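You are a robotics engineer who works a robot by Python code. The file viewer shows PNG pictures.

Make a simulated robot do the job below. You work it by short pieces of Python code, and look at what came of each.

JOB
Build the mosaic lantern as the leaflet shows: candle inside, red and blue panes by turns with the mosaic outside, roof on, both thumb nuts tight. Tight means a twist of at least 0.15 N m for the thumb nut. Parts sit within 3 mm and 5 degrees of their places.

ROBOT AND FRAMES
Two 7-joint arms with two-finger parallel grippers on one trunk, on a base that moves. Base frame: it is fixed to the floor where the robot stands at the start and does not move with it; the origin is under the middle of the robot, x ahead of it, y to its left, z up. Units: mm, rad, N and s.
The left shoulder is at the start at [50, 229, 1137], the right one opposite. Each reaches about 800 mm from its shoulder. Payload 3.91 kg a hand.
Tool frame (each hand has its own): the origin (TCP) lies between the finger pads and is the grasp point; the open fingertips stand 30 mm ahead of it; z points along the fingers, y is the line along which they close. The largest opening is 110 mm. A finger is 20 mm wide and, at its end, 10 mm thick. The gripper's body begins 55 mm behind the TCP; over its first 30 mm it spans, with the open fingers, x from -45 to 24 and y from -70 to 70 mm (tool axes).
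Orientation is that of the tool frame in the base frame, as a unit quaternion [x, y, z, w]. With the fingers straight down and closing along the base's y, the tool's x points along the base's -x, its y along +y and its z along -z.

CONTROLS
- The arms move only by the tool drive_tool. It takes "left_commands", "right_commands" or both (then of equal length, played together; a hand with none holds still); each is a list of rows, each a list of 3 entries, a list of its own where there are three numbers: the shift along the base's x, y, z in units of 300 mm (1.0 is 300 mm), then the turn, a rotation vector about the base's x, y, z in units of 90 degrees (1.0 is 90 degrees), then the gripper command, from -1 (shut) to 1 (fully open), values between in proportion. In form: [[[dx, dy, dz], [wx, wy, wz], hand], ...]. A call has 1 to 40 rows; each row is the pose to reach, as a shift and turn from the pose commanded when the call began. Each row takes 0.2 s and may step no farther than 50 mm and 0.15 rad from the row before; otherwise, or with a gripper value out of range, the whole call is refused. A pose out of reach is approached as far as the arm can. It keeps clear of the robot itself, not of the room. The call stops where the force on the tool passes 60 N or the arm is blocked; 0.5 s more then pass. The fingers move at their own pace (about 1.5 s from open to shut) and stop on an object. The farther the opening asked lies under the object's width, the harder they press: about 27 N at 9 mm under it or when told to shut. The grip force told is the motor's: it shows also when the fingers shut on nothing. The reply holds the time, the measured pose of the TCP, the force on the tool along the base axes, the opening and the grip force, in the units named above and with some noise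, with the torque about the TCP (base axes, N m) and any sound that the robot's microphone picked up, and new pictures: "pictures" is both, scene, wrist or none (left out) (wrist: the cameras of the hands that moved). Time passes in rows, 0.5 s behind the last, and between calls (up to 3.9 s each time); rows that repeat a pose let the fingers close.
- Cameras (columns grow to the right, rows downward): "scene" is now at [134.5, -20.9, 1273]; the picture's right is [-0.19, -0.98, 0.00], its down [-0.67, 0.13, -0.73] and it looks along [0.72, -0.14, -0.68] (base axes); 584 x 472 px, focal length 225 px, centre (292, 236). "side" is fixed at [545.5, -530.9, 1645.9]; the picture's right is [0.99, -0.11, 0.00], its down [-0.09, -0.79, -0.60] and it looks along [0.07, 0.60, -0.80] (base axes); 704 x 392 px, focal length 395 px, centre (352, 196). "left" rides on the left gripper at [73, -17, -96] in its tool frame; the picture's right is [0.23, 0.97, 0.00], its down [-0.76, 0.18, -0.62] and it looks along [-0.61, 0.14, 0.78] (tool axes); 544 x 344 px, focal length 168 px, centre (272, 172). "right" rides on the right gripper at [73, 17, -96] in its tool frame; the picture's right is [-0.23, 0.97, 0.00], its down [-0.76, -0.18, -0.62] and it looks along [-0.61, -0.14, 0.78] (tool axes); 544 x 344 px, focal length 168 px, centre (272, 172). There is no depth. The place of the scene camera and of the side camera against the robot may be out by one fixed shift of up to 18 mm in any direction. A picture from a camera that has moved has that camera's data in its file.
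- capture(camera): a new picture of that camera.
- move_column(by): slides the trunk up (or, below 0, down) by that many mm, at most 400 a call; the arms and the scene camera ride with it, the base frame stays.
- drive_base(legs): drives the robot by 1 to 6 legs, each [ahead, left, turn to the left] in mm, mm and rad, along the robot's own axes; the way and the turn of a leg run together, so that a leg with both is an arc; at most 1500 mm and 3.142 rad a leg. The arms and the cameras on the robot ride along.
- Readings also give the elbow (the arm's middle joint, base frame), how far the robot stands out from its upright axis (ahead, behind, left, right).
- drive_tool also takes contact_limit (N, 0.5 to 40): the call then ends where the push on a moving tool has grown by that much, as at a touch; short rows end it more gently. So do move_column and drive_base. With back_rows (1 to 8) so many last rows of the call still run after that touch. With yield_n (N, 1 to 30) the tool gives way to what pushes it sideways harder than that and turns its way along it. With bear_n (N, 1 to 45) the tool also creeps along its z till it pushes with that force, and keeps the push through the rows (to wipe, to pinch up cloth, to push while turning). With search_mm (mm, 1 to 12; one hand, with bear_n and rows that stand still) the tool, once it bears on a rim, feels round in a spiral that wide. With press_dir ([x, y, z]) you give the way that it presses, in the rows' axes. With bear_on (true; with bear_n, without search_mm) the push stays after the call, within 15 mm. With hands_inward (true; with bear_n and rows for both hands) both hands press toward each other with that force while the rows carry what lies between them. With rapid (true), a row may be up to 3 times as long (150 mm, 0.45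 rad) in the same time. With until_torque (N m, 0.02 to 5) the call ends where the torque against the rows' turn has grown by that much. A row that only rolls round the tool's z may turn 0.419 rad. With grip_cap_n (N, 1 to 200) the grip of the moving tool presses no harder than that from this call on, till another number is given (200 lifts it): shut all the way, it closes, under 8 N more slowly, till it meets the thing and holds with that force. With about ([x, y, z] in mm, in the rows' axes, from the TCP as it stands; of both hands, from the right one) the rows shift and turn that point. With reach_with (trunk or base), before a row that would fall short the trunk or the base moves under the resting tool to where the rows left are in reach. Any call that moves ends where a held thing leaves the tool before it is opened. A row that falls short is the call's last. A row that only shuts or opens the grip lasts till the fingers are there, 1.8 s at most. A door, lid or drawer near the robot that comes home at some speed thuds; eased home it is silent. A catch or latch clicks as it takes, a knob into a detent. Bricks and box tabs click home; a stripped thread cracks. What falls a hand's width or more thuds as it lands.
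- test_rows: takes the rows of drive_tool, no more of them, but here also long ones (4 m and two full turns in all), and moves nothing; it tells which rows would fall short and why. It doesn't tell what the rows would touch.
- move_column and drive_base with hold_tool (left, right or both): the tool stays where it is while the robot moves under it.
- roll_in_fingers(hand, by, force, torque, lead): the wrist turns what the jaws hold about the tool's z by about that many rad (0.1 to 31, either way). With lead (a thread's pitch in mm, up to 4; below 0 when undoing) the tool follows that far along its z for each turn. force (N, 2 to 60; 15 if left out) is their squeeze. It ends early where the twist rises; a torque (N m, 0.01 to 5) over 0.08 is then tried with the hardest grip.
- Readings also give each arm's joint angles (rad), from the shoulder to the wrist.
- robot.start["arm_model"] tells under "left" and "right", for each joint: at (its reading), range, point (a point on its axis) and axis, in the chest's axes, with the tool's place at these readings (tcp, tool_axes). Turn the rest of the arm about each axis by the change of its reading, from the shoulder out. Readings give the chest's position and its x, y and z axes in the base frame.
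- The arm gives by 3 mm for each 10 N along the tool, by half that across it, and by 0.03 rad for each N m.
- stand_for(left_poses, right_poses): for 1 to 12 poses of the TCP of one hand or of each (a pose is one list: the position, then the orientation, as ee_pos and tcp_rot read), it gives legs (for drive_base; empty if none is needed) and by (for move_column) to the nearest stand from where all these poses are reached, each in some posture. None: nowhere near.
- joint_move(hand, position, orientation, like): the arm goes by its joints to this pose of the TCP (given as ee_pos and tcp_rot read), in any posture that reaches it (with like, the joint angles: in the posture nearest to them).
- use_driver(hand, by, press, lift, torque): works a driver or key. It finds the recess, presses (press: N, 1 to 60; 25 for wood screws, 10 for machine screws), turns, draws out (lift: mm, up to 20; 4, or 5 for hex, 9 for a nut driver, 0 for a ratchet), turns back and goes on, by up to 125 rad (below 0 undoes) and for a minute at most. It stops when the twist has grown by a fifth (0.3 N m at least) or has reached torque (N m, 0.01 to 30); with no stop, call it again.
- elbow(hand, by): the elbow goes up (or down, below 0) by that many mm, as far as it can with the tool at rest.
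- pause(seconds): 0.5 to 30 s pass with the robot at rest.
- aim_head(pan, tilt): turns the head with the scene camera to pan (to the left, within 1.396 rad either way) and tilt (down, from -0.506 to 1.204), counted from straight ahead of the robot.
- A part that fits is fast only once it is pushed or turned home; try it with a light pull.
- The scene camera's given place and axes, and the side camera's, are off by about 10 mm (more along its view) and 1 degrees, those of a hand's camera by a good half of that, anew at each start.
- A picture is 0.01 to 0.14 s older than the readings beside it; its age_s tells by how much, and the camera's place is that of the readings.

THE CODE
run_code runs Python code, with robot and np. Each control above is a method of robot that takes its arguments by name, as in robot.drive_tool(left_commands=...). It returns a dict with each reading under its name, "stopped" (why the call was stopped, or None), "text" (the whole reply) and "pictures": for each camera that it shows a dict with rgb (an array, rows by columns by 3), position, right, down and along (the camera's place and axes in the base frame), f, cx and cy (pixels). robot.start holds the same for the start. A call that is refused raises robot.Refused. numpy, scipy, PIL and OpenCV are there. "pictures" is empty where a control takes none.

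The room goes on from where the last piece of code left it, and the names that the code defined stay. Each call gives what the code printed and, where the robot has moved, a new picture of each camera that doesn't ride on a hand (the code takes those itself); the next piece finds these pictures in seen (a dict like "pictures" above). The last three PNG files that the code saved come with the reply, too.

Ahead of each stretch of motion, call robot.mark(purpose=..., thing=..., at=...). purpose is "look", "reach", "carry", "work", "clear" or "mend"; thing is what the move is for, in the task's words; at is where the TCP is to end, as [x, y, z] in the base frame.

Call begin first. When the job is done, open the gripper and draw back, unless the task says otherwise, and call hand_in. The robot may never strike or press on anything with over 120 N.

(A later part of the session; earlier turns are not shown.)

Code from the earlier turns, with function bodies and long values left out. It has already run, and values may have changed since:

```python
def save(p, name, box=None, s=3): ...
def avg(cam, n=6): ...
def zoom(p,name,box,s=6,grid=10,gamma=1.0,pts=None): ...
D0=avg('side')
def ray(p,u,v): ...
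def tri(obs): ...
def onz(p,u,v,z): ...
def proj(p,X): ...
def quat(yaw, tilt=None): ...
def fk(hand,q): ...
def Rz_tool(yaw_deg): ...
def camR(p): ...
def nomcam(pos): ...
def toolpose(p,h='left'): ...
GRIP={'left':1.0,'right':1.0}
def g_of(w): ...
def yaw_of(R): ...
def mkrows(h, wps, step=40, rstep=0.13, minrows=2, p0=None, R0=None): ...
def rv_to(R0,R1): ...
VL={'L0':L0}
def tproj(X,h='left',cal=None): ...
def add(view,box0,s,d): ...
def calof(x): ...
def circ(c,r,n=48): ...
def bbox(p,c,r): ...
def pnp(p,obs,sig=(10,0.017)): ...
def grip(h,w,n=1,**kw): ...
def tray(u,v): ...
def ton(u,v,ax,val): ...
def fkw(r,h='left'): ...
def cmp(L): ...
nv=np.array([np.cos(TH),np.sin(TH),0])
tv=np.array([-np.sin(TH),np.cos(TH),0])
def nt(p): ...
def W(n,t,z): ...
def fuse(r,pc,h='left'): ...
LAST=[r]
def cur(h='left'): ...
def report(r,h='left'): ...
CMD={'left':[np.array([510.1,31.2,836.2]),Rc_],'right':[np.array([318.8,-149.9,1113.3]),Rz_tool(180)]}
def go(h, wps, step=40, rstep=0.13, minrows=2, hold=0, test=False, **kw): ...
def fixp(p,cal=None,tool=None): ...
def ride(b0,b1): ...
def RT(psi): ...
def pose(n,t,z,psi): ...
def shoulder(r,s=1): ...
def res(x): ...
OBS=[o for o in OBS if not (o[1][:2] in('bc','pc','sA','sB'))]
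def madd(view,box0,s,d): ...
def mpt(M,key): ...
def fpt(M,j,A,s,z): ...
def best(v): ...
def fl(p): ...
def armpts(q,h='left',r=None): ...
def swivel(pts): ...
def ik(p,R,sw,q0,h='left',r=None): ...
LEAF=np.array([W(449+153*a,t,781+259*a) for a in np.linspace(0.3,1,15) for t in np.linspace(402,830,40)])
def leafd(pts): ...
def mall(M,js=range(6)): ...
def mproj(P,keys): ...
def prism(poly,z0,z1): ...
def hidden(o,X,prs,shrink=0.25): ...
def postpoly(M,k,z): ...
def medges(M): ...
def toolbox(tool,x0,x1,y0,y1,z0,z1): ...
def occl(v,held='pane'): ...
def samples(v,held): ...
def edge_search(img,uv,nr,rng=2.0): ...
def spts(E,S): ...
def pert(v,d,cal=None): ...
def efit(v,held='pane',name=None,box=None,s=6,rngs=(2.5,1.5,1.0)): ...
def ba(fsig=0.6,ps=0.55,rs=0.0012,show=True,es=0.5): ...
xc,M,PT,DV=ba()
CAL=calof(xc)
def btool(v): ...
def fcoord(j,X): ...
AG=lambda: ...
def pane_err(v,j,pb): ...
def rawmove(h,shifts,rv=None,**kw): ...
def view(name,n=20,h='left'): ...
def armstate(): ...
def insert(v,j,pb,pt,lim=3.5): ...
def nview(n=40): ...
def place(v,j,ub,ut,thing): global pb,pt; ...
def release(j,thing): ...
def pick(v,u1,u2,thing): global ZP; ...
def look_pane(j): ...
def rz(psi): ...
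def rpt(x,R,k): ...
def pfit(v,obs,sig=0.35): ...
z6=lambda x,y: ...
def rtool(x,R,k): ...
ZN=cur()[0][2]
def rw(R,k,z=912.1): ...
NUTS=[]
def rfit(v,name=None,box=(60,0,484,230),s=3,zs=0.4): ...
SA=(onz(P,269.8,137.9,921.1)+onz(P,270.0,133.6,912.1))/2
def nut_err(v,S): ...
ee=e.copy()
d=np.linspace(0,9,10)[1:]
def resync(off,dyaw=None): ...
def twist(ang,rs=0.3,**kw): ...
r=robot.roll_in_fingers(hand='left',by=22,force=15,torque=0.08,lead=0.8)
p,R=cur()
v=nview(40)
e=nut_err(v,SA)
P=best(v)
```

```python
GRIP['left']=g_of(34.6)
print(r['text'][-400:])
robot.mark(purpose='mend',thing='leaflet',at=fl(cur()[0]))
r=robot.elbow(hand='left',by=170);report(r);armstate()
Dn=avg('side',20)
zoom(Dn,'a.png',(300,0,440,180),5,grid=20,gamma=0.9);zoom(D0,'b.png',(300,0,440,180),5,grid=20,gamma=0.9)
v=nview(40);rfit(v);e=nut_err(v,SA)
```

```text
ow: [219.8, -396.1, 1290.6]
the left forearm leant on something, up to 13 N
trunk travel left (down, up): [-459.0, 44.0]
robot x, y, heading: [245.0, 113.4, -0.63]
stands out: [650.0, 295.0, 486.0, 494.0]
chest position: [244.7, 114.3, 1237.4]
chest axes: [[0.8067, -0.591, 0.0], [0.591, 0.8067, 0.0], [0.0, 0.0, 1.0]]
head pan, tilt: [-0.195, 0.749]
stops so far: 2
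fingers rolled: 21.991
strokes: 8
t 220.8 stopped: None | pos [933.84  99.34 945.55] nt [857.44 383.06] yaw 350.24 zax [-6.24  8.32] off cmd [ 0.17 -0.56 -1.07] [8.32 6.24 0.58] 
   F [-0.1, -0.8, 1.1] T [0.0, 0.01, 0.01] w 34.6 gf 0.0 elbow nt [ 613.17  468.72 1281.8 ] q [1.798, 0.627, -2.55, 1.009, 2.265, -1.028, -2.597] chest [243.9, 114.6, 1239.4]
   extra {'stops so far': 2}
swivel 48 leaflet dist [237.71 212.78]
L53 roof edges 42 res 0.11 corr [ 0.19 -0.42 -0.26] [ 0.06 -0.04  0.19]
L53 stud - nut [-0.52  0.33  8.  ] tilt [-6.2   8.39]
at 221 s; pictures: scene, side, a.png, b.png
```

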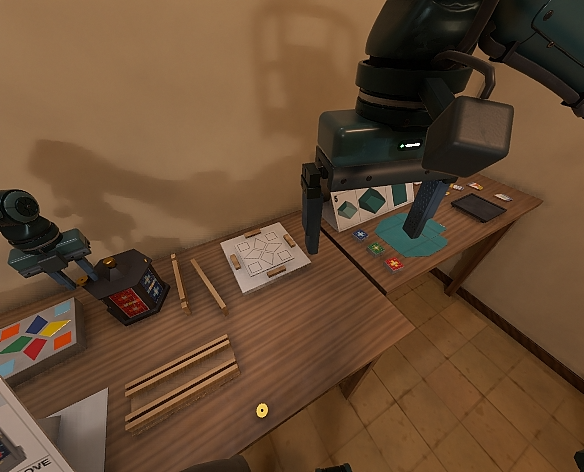

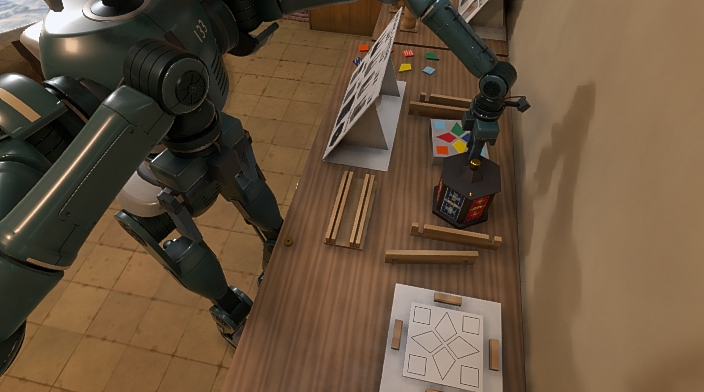

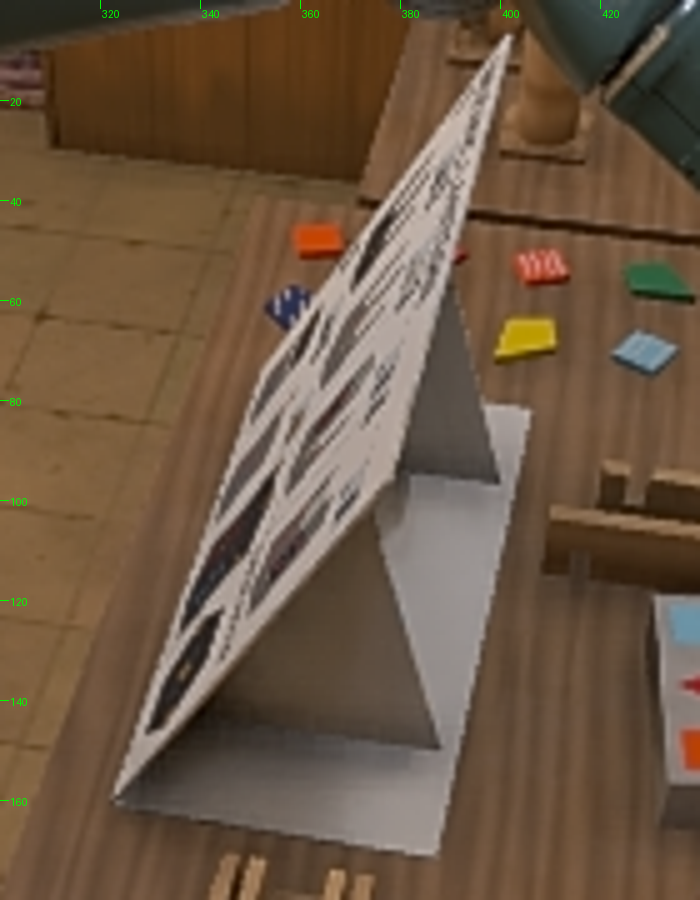

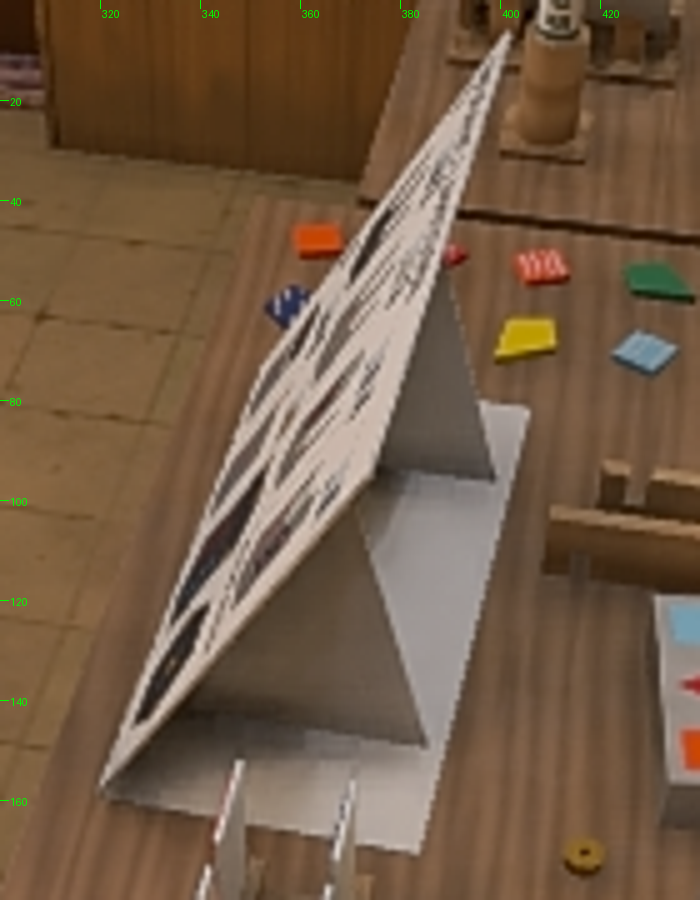

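```python
LEAF=LEAF+nv*6-tv*4
def roll(by,**kw):
    r=robot.roll_in_fingers(hand='left',by=by,**kw);LAST[0]=r
    p,R=cur();CMD['left']=[np.r_[CMD['left'][0][:2],p[2]+1.4],Rz_tool(yaw_of(R))];GRIP['left']=g_of(r['left_width']);report(r);armstate();return r
def nutlook(S):
    v=nview(40);rfit(v,'b.png');e=nut_err(v,S)
    zoom(VL[v],'a.png',(235,120,305,185),14,grid=5,gamma=0.7,pts=proj(best(v),np.array([[S[0],S[1],z] for z in (924.6,926.6,928.6)])));return v
robot.mark(purpose='work',thing='thumb nut',at=fl([SA[0],SA[1],944.5]))
r=roll(8.2,force=15,torque=0.08,lead=0.8)
v=nutlook(SA)
```

```text
t 231.4 stopped: the twist at the wrist rose to the torque asked for | pos [934.02  99.7  944.42] nt [857.5  383.44] yaw 165.41 zax [-3.04 10.29] off cmd [ 0.34 -0.21 -1.4 ] [10.29  3.04 -0.03] 
   F [0.4, 0.6, 0.3] T [0.01, -0.05, -0.02] w 32.7 gf 0.1 elbow nt [ 611.24  472.4  1280.  ] q [1.794, 0.635, -2.531, 1.016, 2.238, -1.031, 0.475] chest [244.1, 114.9, 1239.3]
   extra {'left_mean force': [-0.17, 0.12, 0.13], 'right_mean force': [0.21, -0.08, 0.43], 'stops so far': 2, 'fingers rolled': 0.035, 'strokes': 2}
swivel 47 leaflet dist [237.43 208.52]
L54 roof edges 81 res 0.12 corr [-0.31 -0.5  -0.28] [-0.05 -0.07 -2.91]
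L54 stud - nut [0.45 0.24 9.15] tilt [-2.94 10.25]
at 231 s; pictures: scene, side, b.png, a.png
```

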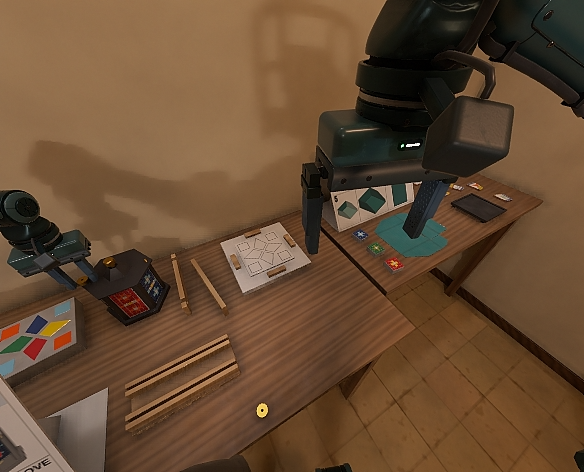

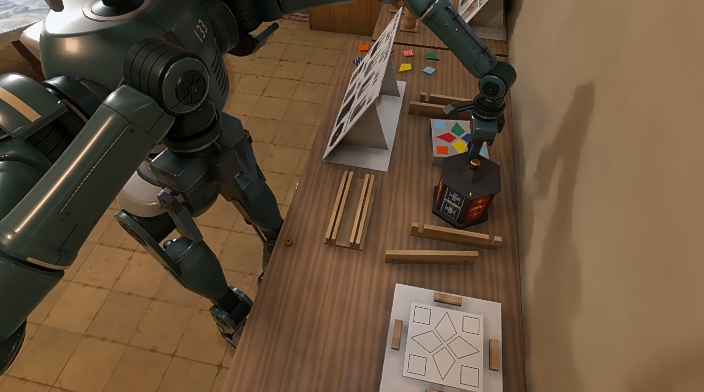

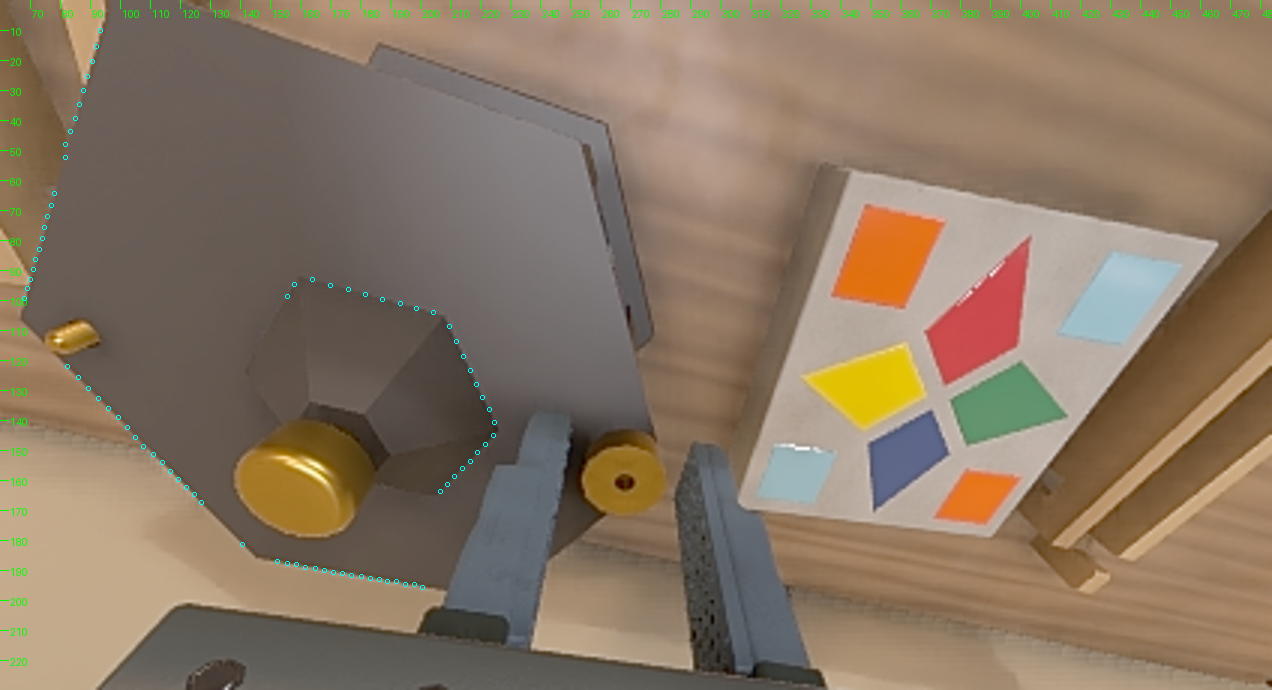

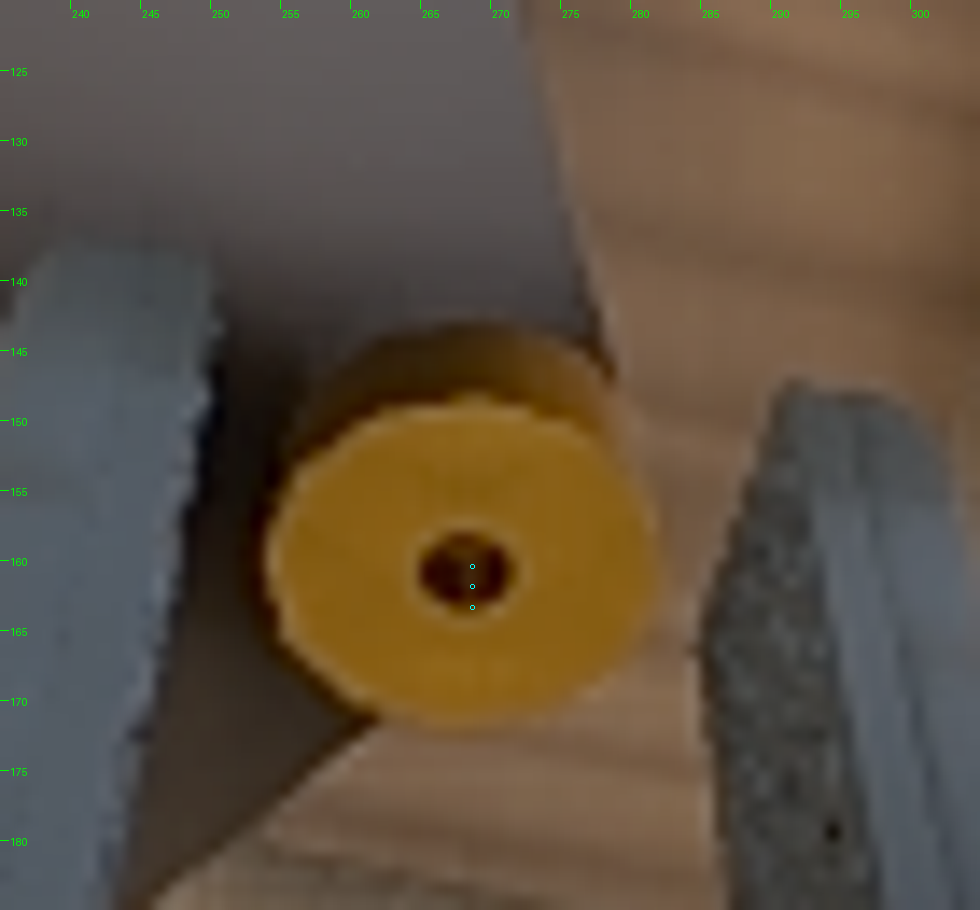

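```python
robot.mark(purpose='work',thing='thumb nut',at=fl([SA[0],SA[1],944.5]))
r=grip('left',0,grip_cap_n=200)
def twist(ang,rs=0.3,hold=0,lead=0,**kw):
    n=int(np.ceil(abs(ang)/rs));rows=[[[0,0,float(-lead*ang*(i+1)/n/2/np.pi/300)],[0,0,float(-ang*(i+1)/n/(np.pi/2))],GRIP['left']] for i in range(n)];rows+=[rows[-1]]*hold
    y0=yaw_of(cur()[1]);r=robot.drive_tool(left_commands=rows,**kw);LAST[0]=r
    p,R=cur();CMD['left']=[np.r_[CMD['left'][0][:2],p[2]+1.4],R];report(r);print('turned deg',(y0-yaw_of(R)+20)%360-20);return r
r=twist(0.35,rs=0.02,until_torque=0.24)
v=nutlook(SA)
```

```text
t 232.0 stopped: None | pos [933.91  99.36 944.49] nt [857.5  383.09] yaw 165.43 zax [-3.22  9.63] off cmd [ 0.23 -0.55 -1.33] [9.63 3.22 0.35] 
   F [-0.3, 0.0, 0.9] T [-0.04, 0.03, -0.02] w 20.4 gf 26.5 elbow nt [ 611.24  472.4  1280.  ] q [1.794, 0.635, -2.529, 1.016, 2.238, -1.031, 0.475] chest [244.1, 114.9, 1239.3]
   extra {'left_mean force': [-0.08, -0.19, -0.12], 'right_mean force': [-0.03, 0.01, -0.26], "left joints allow a turn about the tool's z of": [3.491, -2.443], 'stops so far': 2}
t 238.7 stopped: None | pos [933.96 100.04 944.58] nt [857.33 383.76] yaw 145.68 zax [4.11 8.74] off cmd [ 0.28  0.14 -1.4 ] [0. 0. 0.] 
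   F [0.1, -0.8, -0.2] T [-0.05, -0.03, 0.24] w 20.4 gf 27.3 elbow nt [ 603.43  506.46 1240.7 ] q [1.618, 0.763, -2.082, 1.026, 1.855, -1.189, 0.234] chest [244.0, 115.3, 1240.6]
   extra {"left joints allow a turn about the tool's z of": [3.142, -2.793], 'stops so far': 2}
turned deg 19.754161694029875
L55 roof edges 49 res 0.13 corr [-0.22 -0.89 -0.57] [-0.03 -0.02  1.18]
L55 stud - nut [0.32 0.19 9.29] tilt [4.12 8.72]
at 239 s; pictures: scene, side, b.png, a.png
```

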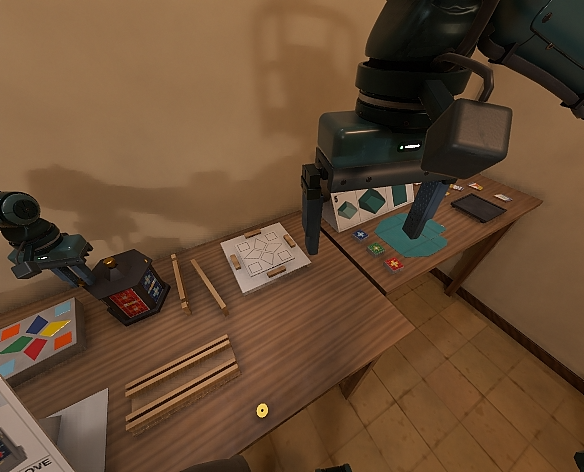

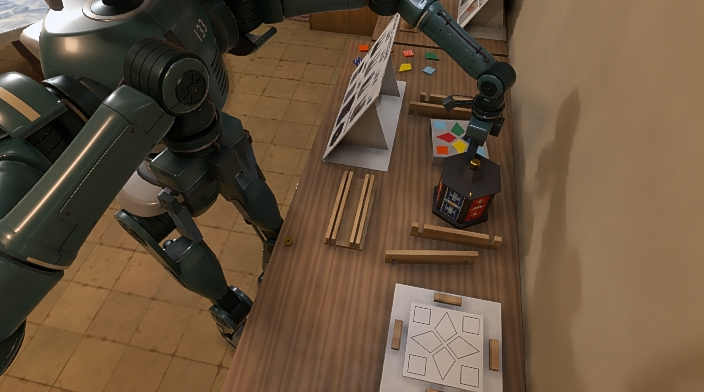

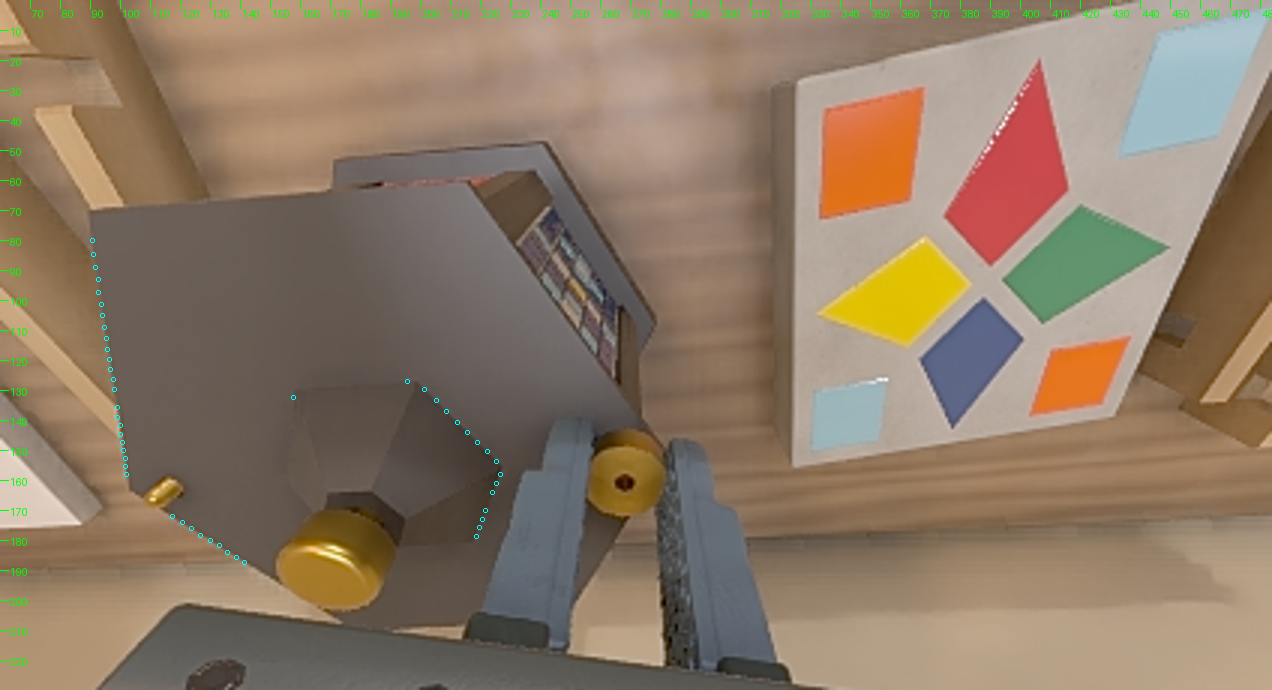

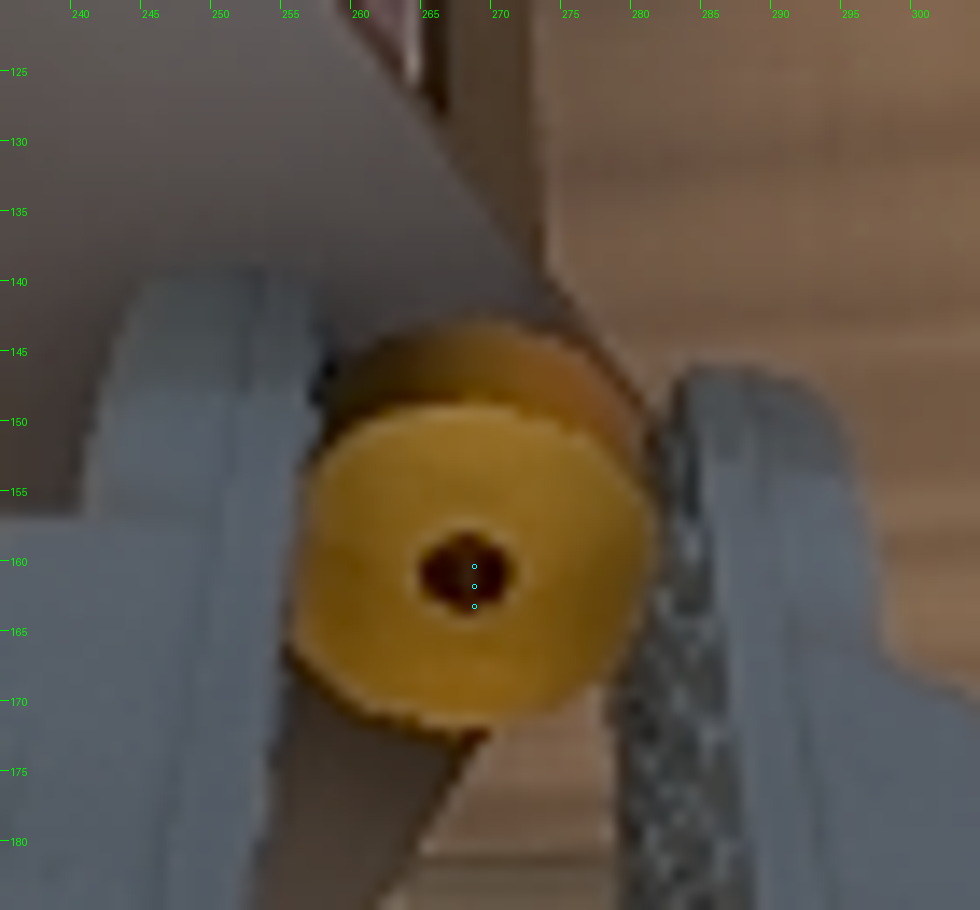

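```python
r=robot.pause(seconds=0.5);report(r)
n1=tri([(best(v_),u,w) for v_,n_,u,w in OBS if n_=='nut1'])[0];print(nt(n1))
q0=np.array(LAST[0]['left_joint angles'])
for p_,psi in ((W(700,290,985),160),(W(560,200,940),150),(W(444,115,860),140),(W(444,115,811),140)):
  for sw in (-15,0,15):
    q,e=ik(p_,RT(psi),np.radians(sw),q0);pts=armpts(q)[2];print(nt(p_),sw,q,nt(pts[3]),leafd(pts))
```

```text
t 239.2 stopped: None | pos [933.96  99.99 944.19] nt [857.35 383.7 ] yaw 145.52 zax [4.57 7.62] off cmd [ 0.28  0.09 -1.79] [-1.11 -0.44 -2.87] 
   F [0.5, 0.9, -0.9] T [0.0, 0.01, 0.16] w 20.4 gf 26.4 elbow nt [ 603.43  506.46 1240.7 ] q [1.618, 0.763, -2.082, 1.026, 1.855, -1.189, 0.23] chest [244.0, 115.3, 1240.6]
   extra {'left_mean force': [-0.08, 0.23, 0.03], 'right_mean force': [-0.12, 0.16, -0.11], 'stops so far': 2}
[443.77 115.14 791.42]
[700. 290. 985.] -15 [ 1.05  0.92 -1.11  1.84  1.28 -1.68  0.8 ] [ 559.96  554.72 1147.76] [118.02 115.02]
[700. 290. 985.] 0 [ 1.39  0.97 -1.55  1.84  1.44 -1.47  0.84] [ 571.31  559.95 1206.56] [170.57 153.12]
[700. 290. 985.] 15 [ 1.74  0.93 -2.    1.84  1.59 -1.26  0.86] [ 578.83  549.97 1265.35] [227.24 174.07]
[560. 200. 940.] -15 [ 1.04  0.72 -1.39  2.14  1.15 -1.63  1.17] [ 578.25  499.96 1119.26] [84.71 84.71]
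[560. 200. 940.] 0 [ 1.34  0.72 -1.72  2.14  1.26 -1.42  1.25] [ 601.55  493.23 1182.13] [142.32 125.49]
[560. 200. 940.] 15 [ 1.62  0.66 -2.03  2.14  1.36 -1.19  1.31] [ 614.16  472.51 1245.01] [205.04 161.29]
[444. 115. 860.] -15 [ 1.05  0.31 -1.78  2.03  0.96 -1.49  1.42] [ 585.11  378.03 1086.39] [55.45 55.45]
[444. 115. 860.] 0 [ 1.26  0.24 -1.98  2.03  1.07 -1.3   1.54] [ 607.46  350.53 1140.69] [111.32 111.32]
[444. 115. 860.] 15 [ 1.46  0.14 -2.16  2.03  1.16 -1.09  1.65] [ 614.51  315.79 1194.99] [175.56 174.15]
[444. 115. 811.] -15 [ 0.98  0.3  -1.84  1.91  0.88 -1.39  1.38] [ 573.55  378.03 1067.75] [48.53 48.53]
[444. 115. 811.] 0 [ 1.18  0.22 -2.05  1.91  0.99 -1.21  1.52] [ 597.24  346.84 1115.83] [92.11 92.11]
[444. 115. 811.] 15 [ 1.36  0.1  -2.24  1.91  1.08 -1.03  1.64] [ 606.29  308.74 1163.92] [152.73 152.65]
at 239 s; pictures: scene, side
```

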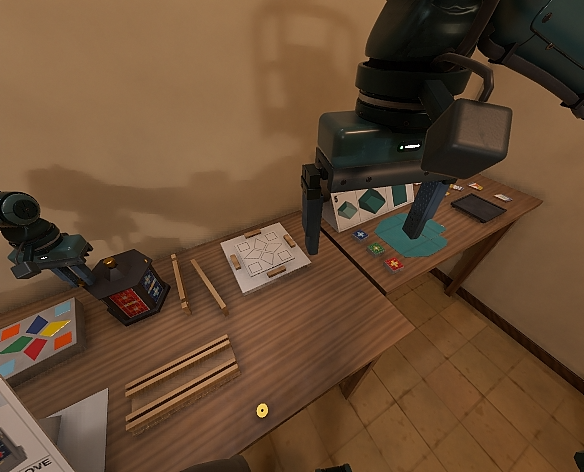

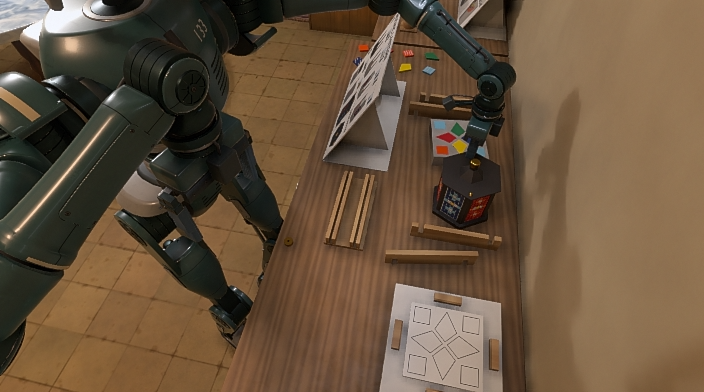

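```python
r=twist(0.2,rs=0.025,until_torque=0.13)
v=nutlook(SA);armstate()
```

```text
t 242.1 stopped: stopped in row 7 (left hand): the torque grew by the amount asked; the commanded pose is now the measured one | pos [934.02  99.65 944.11] nt [857.51 383.4 ] yaw 137.71 zax [0.29 8.59] off cmd [ 0.34 -0.26 -1.4 ] [0. 0. 0.] 
   F [0.9, 0.1, 1.0] T [-0.02, 0.04, -0.18] w 20.4 gf 27.4 elbow nt [ 603.71  505.6  1238.8 ] q [1.606, 0.764, -2.059, 1.019, 1.843, -1.201, 0.093] chest [244.0, 115.3, 1240.6]
   extra {"left joints allow a turn about the tool's z of": [2.967, -2.967], 'stops so far': 2, 'stopped in row 7 (left hand)': 'the torque grew by the amount asked; the commanded pose is now the measured one'}
turned deg 7.807732203070202
L56 roof edges 38 res 0.02 corr [-0.29 -0.38  0.02] [-0.    0.    0.08]
L56 stud - nut [0.33 0.03 9.16] tilt [0.29 8.58]
swivel 24 leaflet dist [199.62 182.66]
at 242 s; pictures: scene, side, b.png, a.png
```

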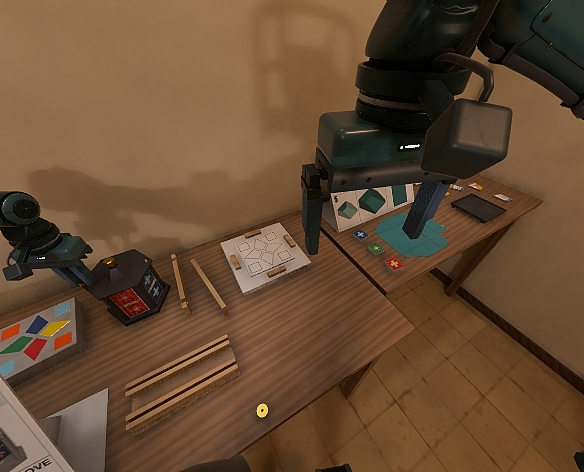

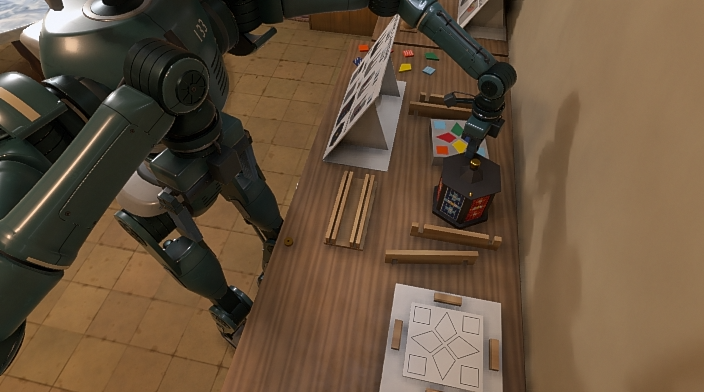

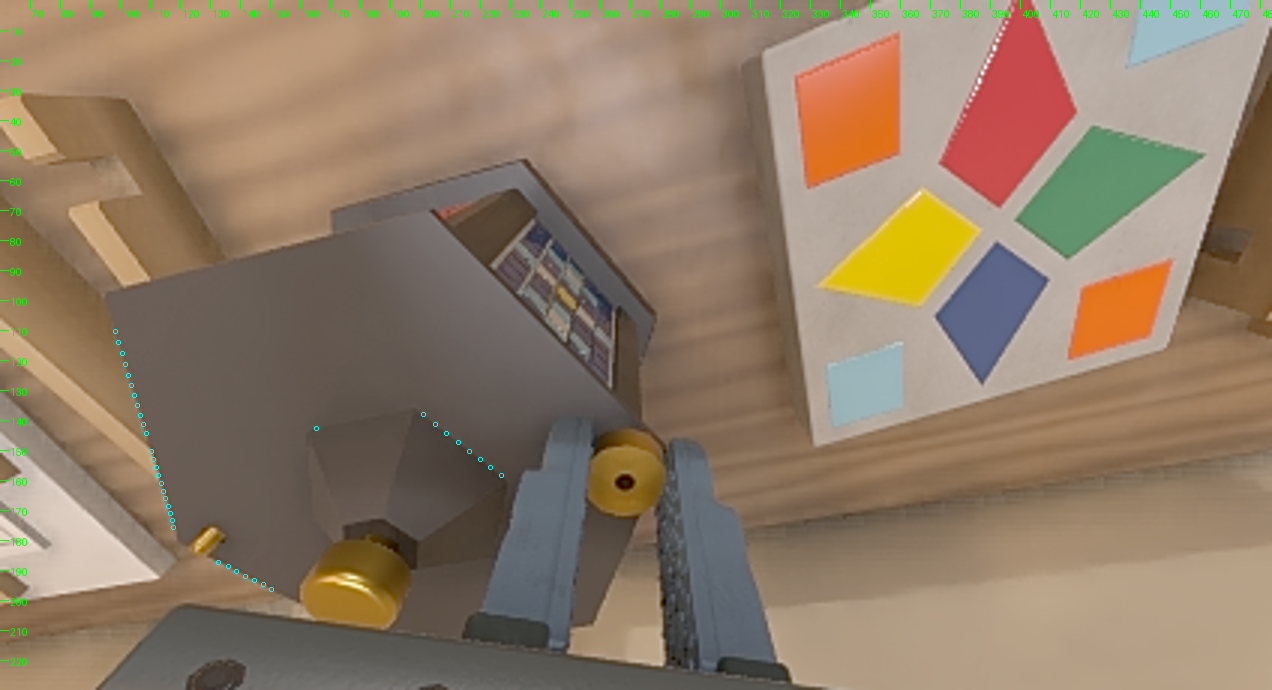

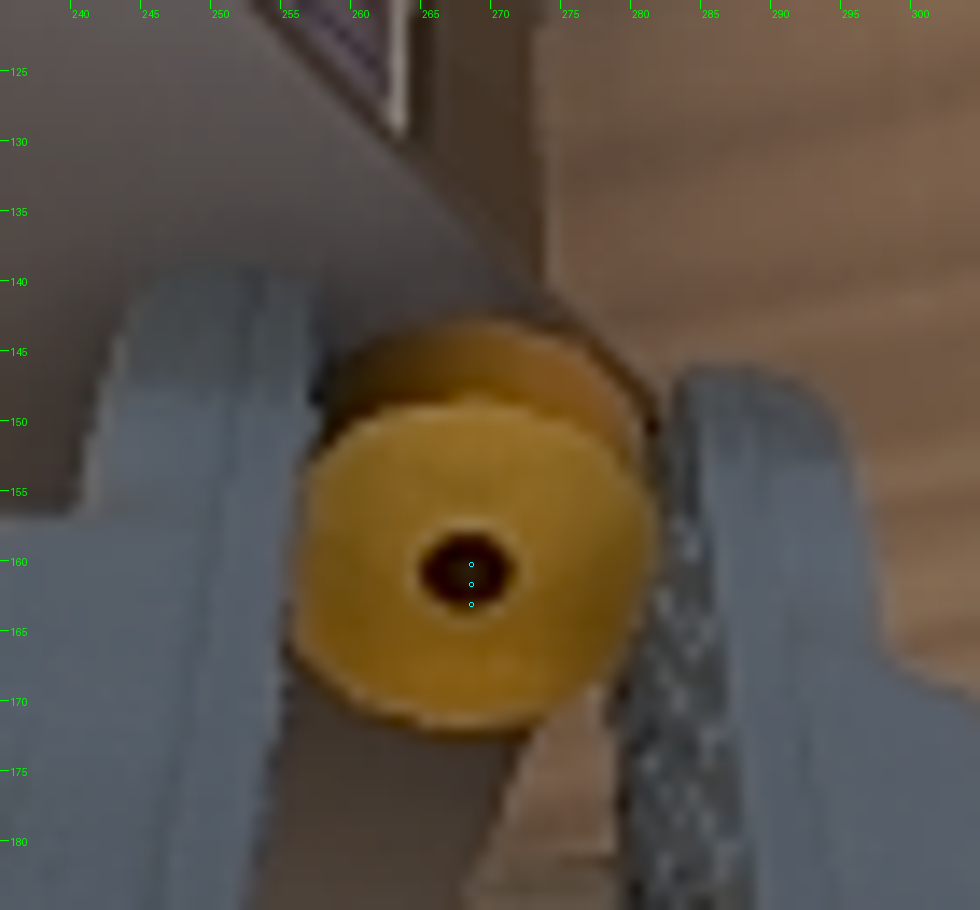

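```python
c=CMD['left'][0].copy()
robot.mark(purpose='clear',thing='thumb nut',at=fl(c+[0,0,50]))
r=grip('left',36)
CMD['left']=[cur()[0]+[0,0,1.2],cur()[1]];c=CMD['left'][0].copy()
wp=[(c+[0,0,25],None,None),(W(825,368,1000),RT(152),None),(W(600,215,955),RT(122),None),(W(460,125,895),RT(103),None),(W(443.8,115.1,860),RT(100),None)]
go('left',wp+[(W(443.8,115.1,811),RT(100),None)],test=True)
```

```text
t 242.7 stopped: None | pos [933.56  99.69 944.33] nt [857.06 383.29] yaw 138.17 zax [-1.27  7.84] off cmd [-0.12 -0.22 -1.18] [-0.75  1.49  8.15] 
   F [-0.1, 0.4, 0.0] T [0.05, -0.01, 0.04] w 35.5 gf 0.1 elbow nt [ 603.71  505.6  1238.8 ] q [1.606, 0.763, -2.059, 1.019, 1.845, -1.201, 0.101] chest [244.0, 115.3, 1240.6]
   extra {'left_mean force': [0.3, -0.28, -0.25], 'right_mean force': [-0.19, -0.22, -0.25], "left joints allow a turn about the tool's z of": [2.967, -2.967], 'stops so far': 2}
17 every row is in reach
at 243 s; pictures: scene, side
```

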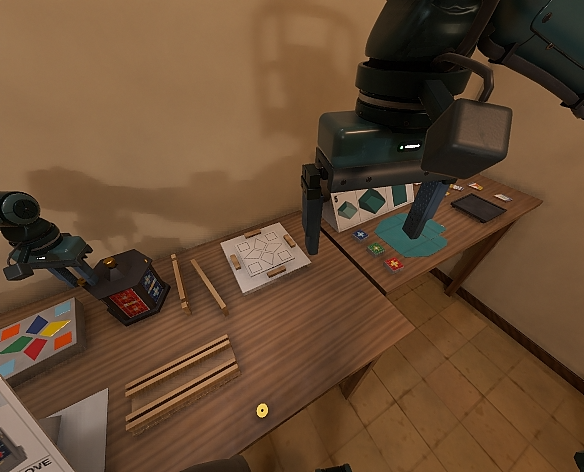

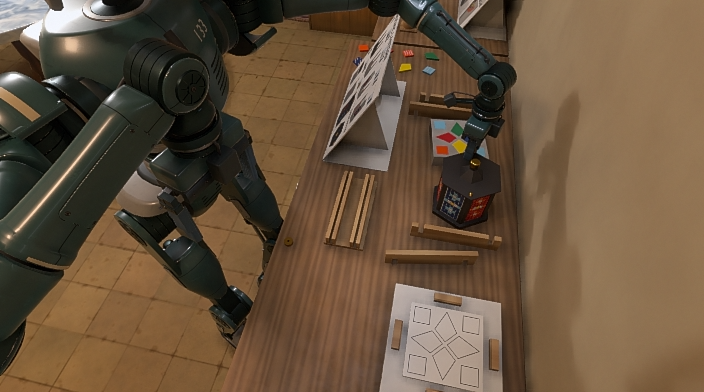

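```python
robot.mark(purpose='reach',thing='thumb nut',at=fl(W(443.8,115.1,855)))
wp=[(c+[0,0,25],None,None),(W(825,368,1000),RT(152),None),(W(600,215,975),RT(122),None),(W(458,124,915),RT(103),None),(W(443.8,115.1,855),RT(100),None)]
r=go('left',wp);armstate()
v=nview(30);print(v);P=best(v);pp=proj(P,np.r_[n1[None],circ(n1,11,12)]);print(pp[0])
zoom(VL[v],'a.png',(235,105,305,170),14,grid=5,gamma=0.7,pts=pp)
```

```text
t 246.5 stopped: None | pos [457.17 -27.05 853.2 ] nt [443.16 115.55] yaw 82.26 zax [1.94 2.  ] off cmd [-0.47  0.63 -1.8 ] [ 2.   -1.94  4.55] 
   F [-0.7, -0.7, -0.4] T [0.02, -0.02, 0.0] w 35.5 gf 0.0 elbow nt [ 611.86  313.52 1192.6 ] q [1.436, 0.131, -2.178, 2.012, 1.141, -1.087, 0.958] chest [244.8, 115.3, 1243.6]
   extra {"left joints allow a turn about the tool's z of": [4.189, -2.967], 'stops so far': 2}
swivel 15 leaflet dist [172.28 170.96]
L57
[269.15 136.98]
at 246 s; pictures: scene, side, a.png
```

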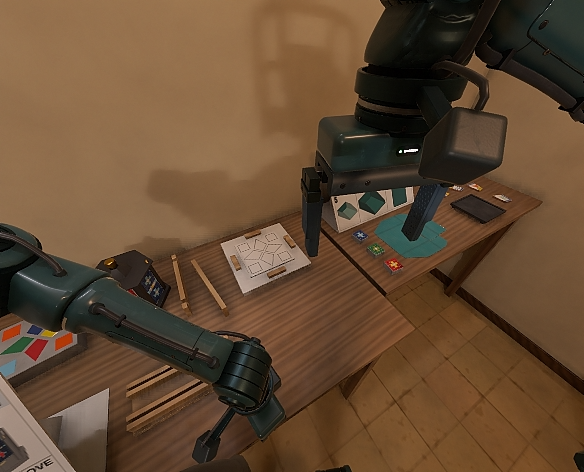

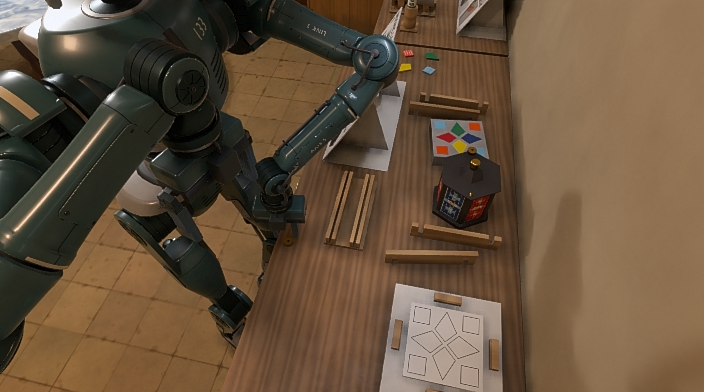

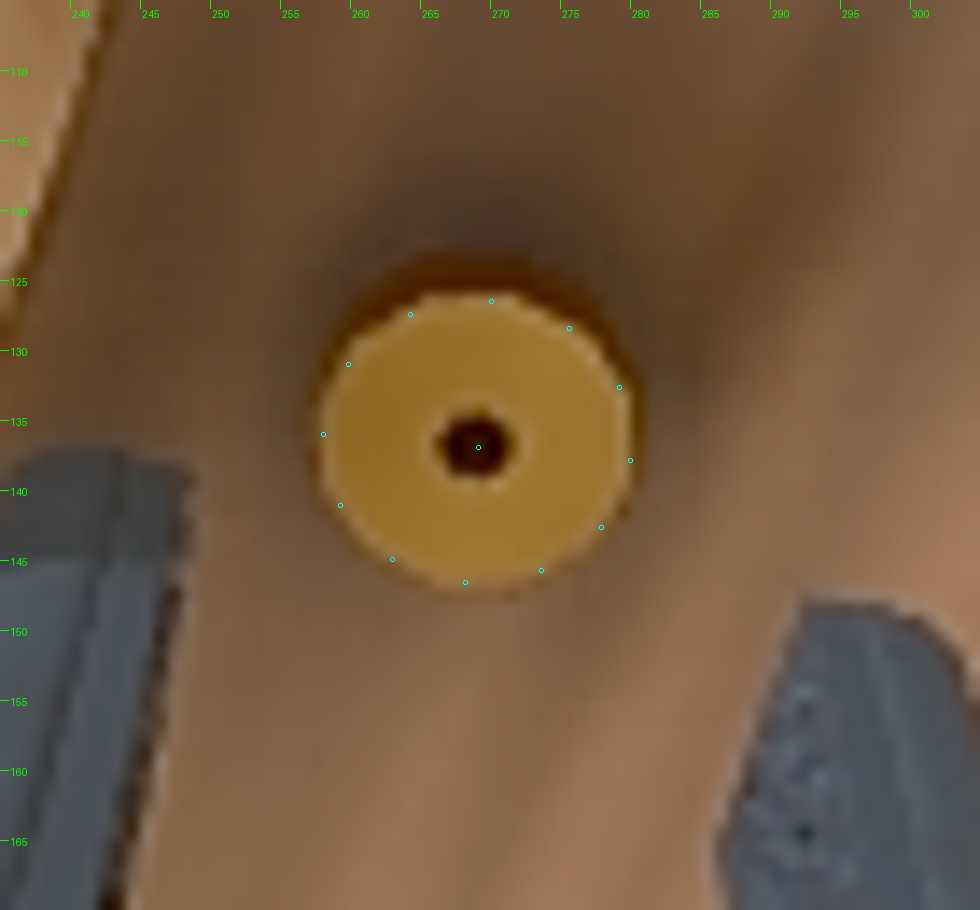

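```python
X=onz(P,268.95,136.8,790.9);print(nt(X))
tg=np.array([X[0],X[1],811.2]);c=CMD['left'][0]+tg-btool(v)[0]
robot.mark(purpose='reach',thing='thumb nut',at=fl(tg))
r=go('left',[(c,None,None)],step=12)
r=grip('left',0,grip_cap_n=20);ZN=cur()[0][2];armstate()
v=nview(30);print(v);pp=tproj(np.r_[[[0,0,ZN-790.9]],circ([0,0,ZN-790.9],11,12)],cal=CAL);print(pp[0])
zoom(VL[v],'a.png',(235,120,305,185),14,grid=5,gamma=0.7,pts=pp)
```

```text
[443.61 115.01 790.9 ]
t 247.7 stopped: None | pos [457.65 -28.32 812.72] nt [444.   114.49] yaw 82.24 zax [1.85 1.53] off cmd [-0.26  0.01 -0.28] [ 1.53 -1.85  4.26] 
   F [0.2, 0.1, 0.0] T [-0.04, 0.01, 0.0] w 35.5 gf 0.1 elbow nt [ 604.78  305.54 1162.6 ] q [1.368, 0.105, -2.236, 1.92, 1.084, -1.031, 0.949] chest [244.9, 115.0, 1239.9]
   extra {"left joints allow a turn about the tool's z of": [4.189, -2.967], 'stops so far': 2}
t 249.0 stopped: None | pos [457.59 -28.34 812.76] nt [443.96 114.45] yaw 82.24 zax [1.67 0.56] off cmd [-0.32 -0.02 -0.24] [ 0.55 -1.67  4.24] 
   F [-0.1, -0.2, 0.8] T [-0.01, 0.01, -0.01] w 22.1 gf 16.3 elbow nt [ 604.78  305.54 1162.6 ] q [1.368, 0.105, -2.236, 1.92, 1.084, -1.031, 0.949] chest [244.9, 114.9, 1239.9]
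   extra {'left_mean force': [0.05, -0.14, -0.2], 'right_mean force': [0.15, 0.09, -0.07], "left joints allow a turn about the tool's z of": [4.189, -2.967], 'stops so far': 2}
swivel 15 leaflet dist [153.99 153.76]
L58
[268.54 158.74]
at 249 s; pictures: scene, side, a.png
```

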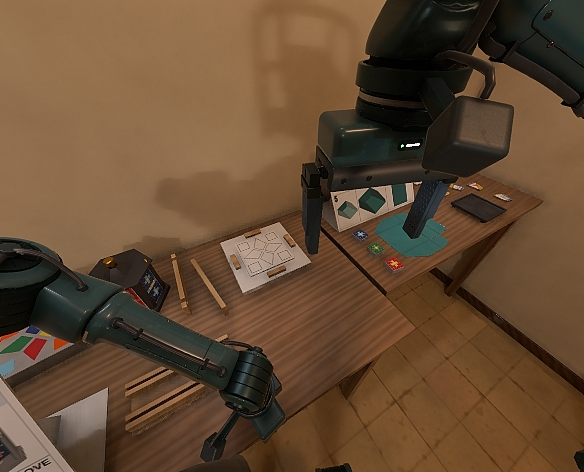

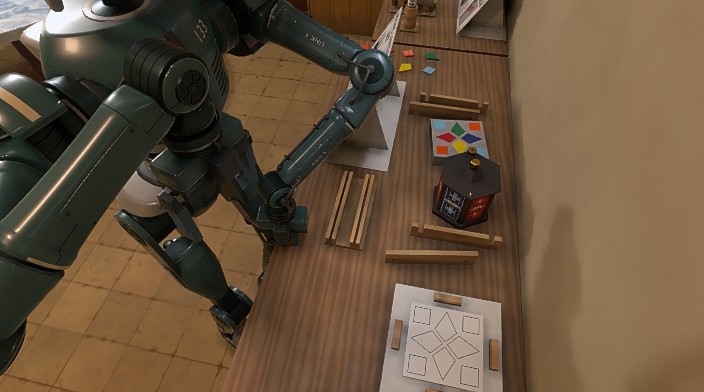

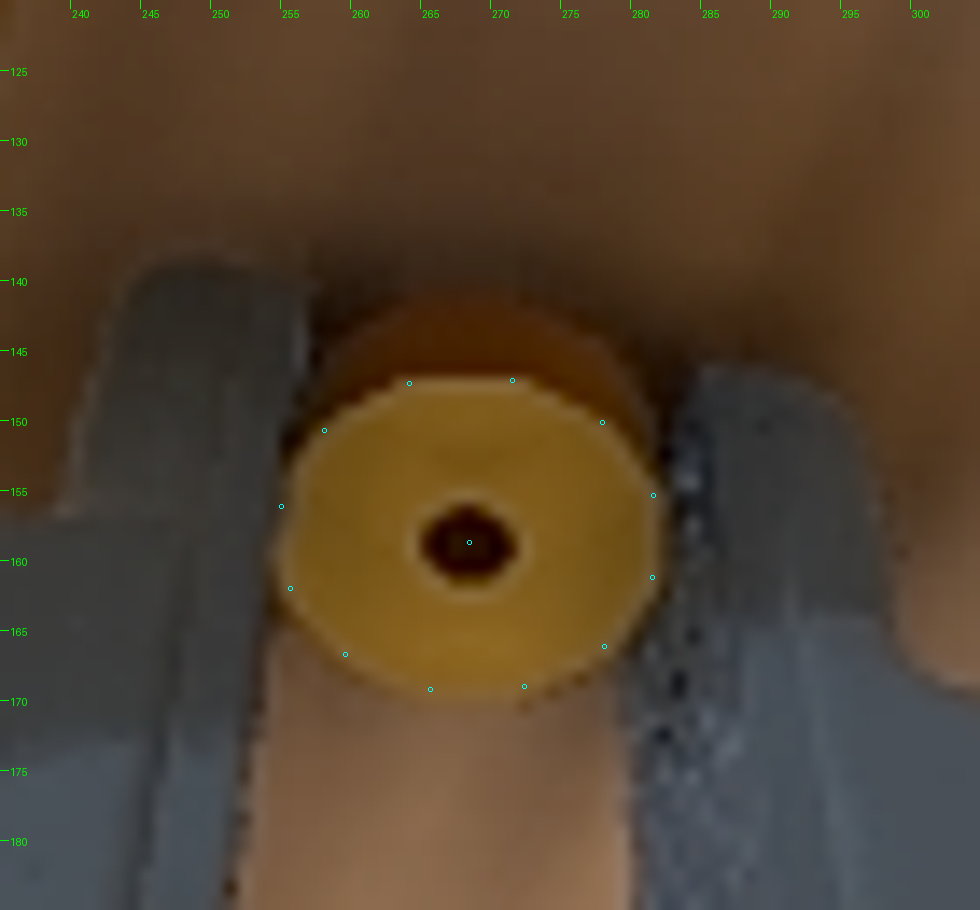

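```python
ZN=812.3;NB=ton(268.45,158.9,2,ZN-790.9);NB[2]=ZN-778.4;print(NB)
sB=mpt(M,('st',4));T=np.array([sB[0],sB[1],984.])
robot.mark(purpose='carry',thing='thumb nut',at=fl(T))
wp=[(c+[0,0,35],None,None),(W(540,148,935),rz(125),None),(W(720,205,990),rz(200),None),(W(840,244,994),rz(253),None),(T,rz(260),None)]
go('left',wp,test=True)
r=go('left',wp,step=35);armstate()
v=nview(40);print(v);rfit(v,'a.png');P=best(v)
pp=proj(P,np.array([sB,sB-[0,0,9]]));print(pp)
zoom(VL[v],'b.png',(248,122,292,176),18,grid=5,gamma=0.7,pts=pp)
```

```text
[ 0.13 -0.1  33.9 ]
24 every row is in reach
t 254.6 stopped: None | pos [894.11 -27.74 983.  ] nt [858.92 249.91] yaw 242.08 zax [-1.45  3.39] off cmd [ 0.03  0.22 -1.  ] [3.39 1.44 1.36] 
   F [0.2, 0.3, -0.8] T [-0.01, 0.02, -0.02] w 22.1 gf 15.9 elbow nt [ 624.09  423.79 1248.7 ] q [1.621, 0.492, -1.97, 0.92, 1.84, -1.306, 2.098] chest [243.8, 114.3, 1240.9]
   extra {"left joints allow a turn about the tool's z of": [5.061, -0.873], 'stops so far': 2}
swivel 21 leaflet dist [206.98 202.78]
L59
L59 roof edges 36 res 0.12 corr [ 0.02  0.   -0.26] [-0.01  0.   -2.33]
[[268.72 136.  ]
 [268.76 132.04]]
at 255 s; pictures: scene, side, a.png, b.png
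```

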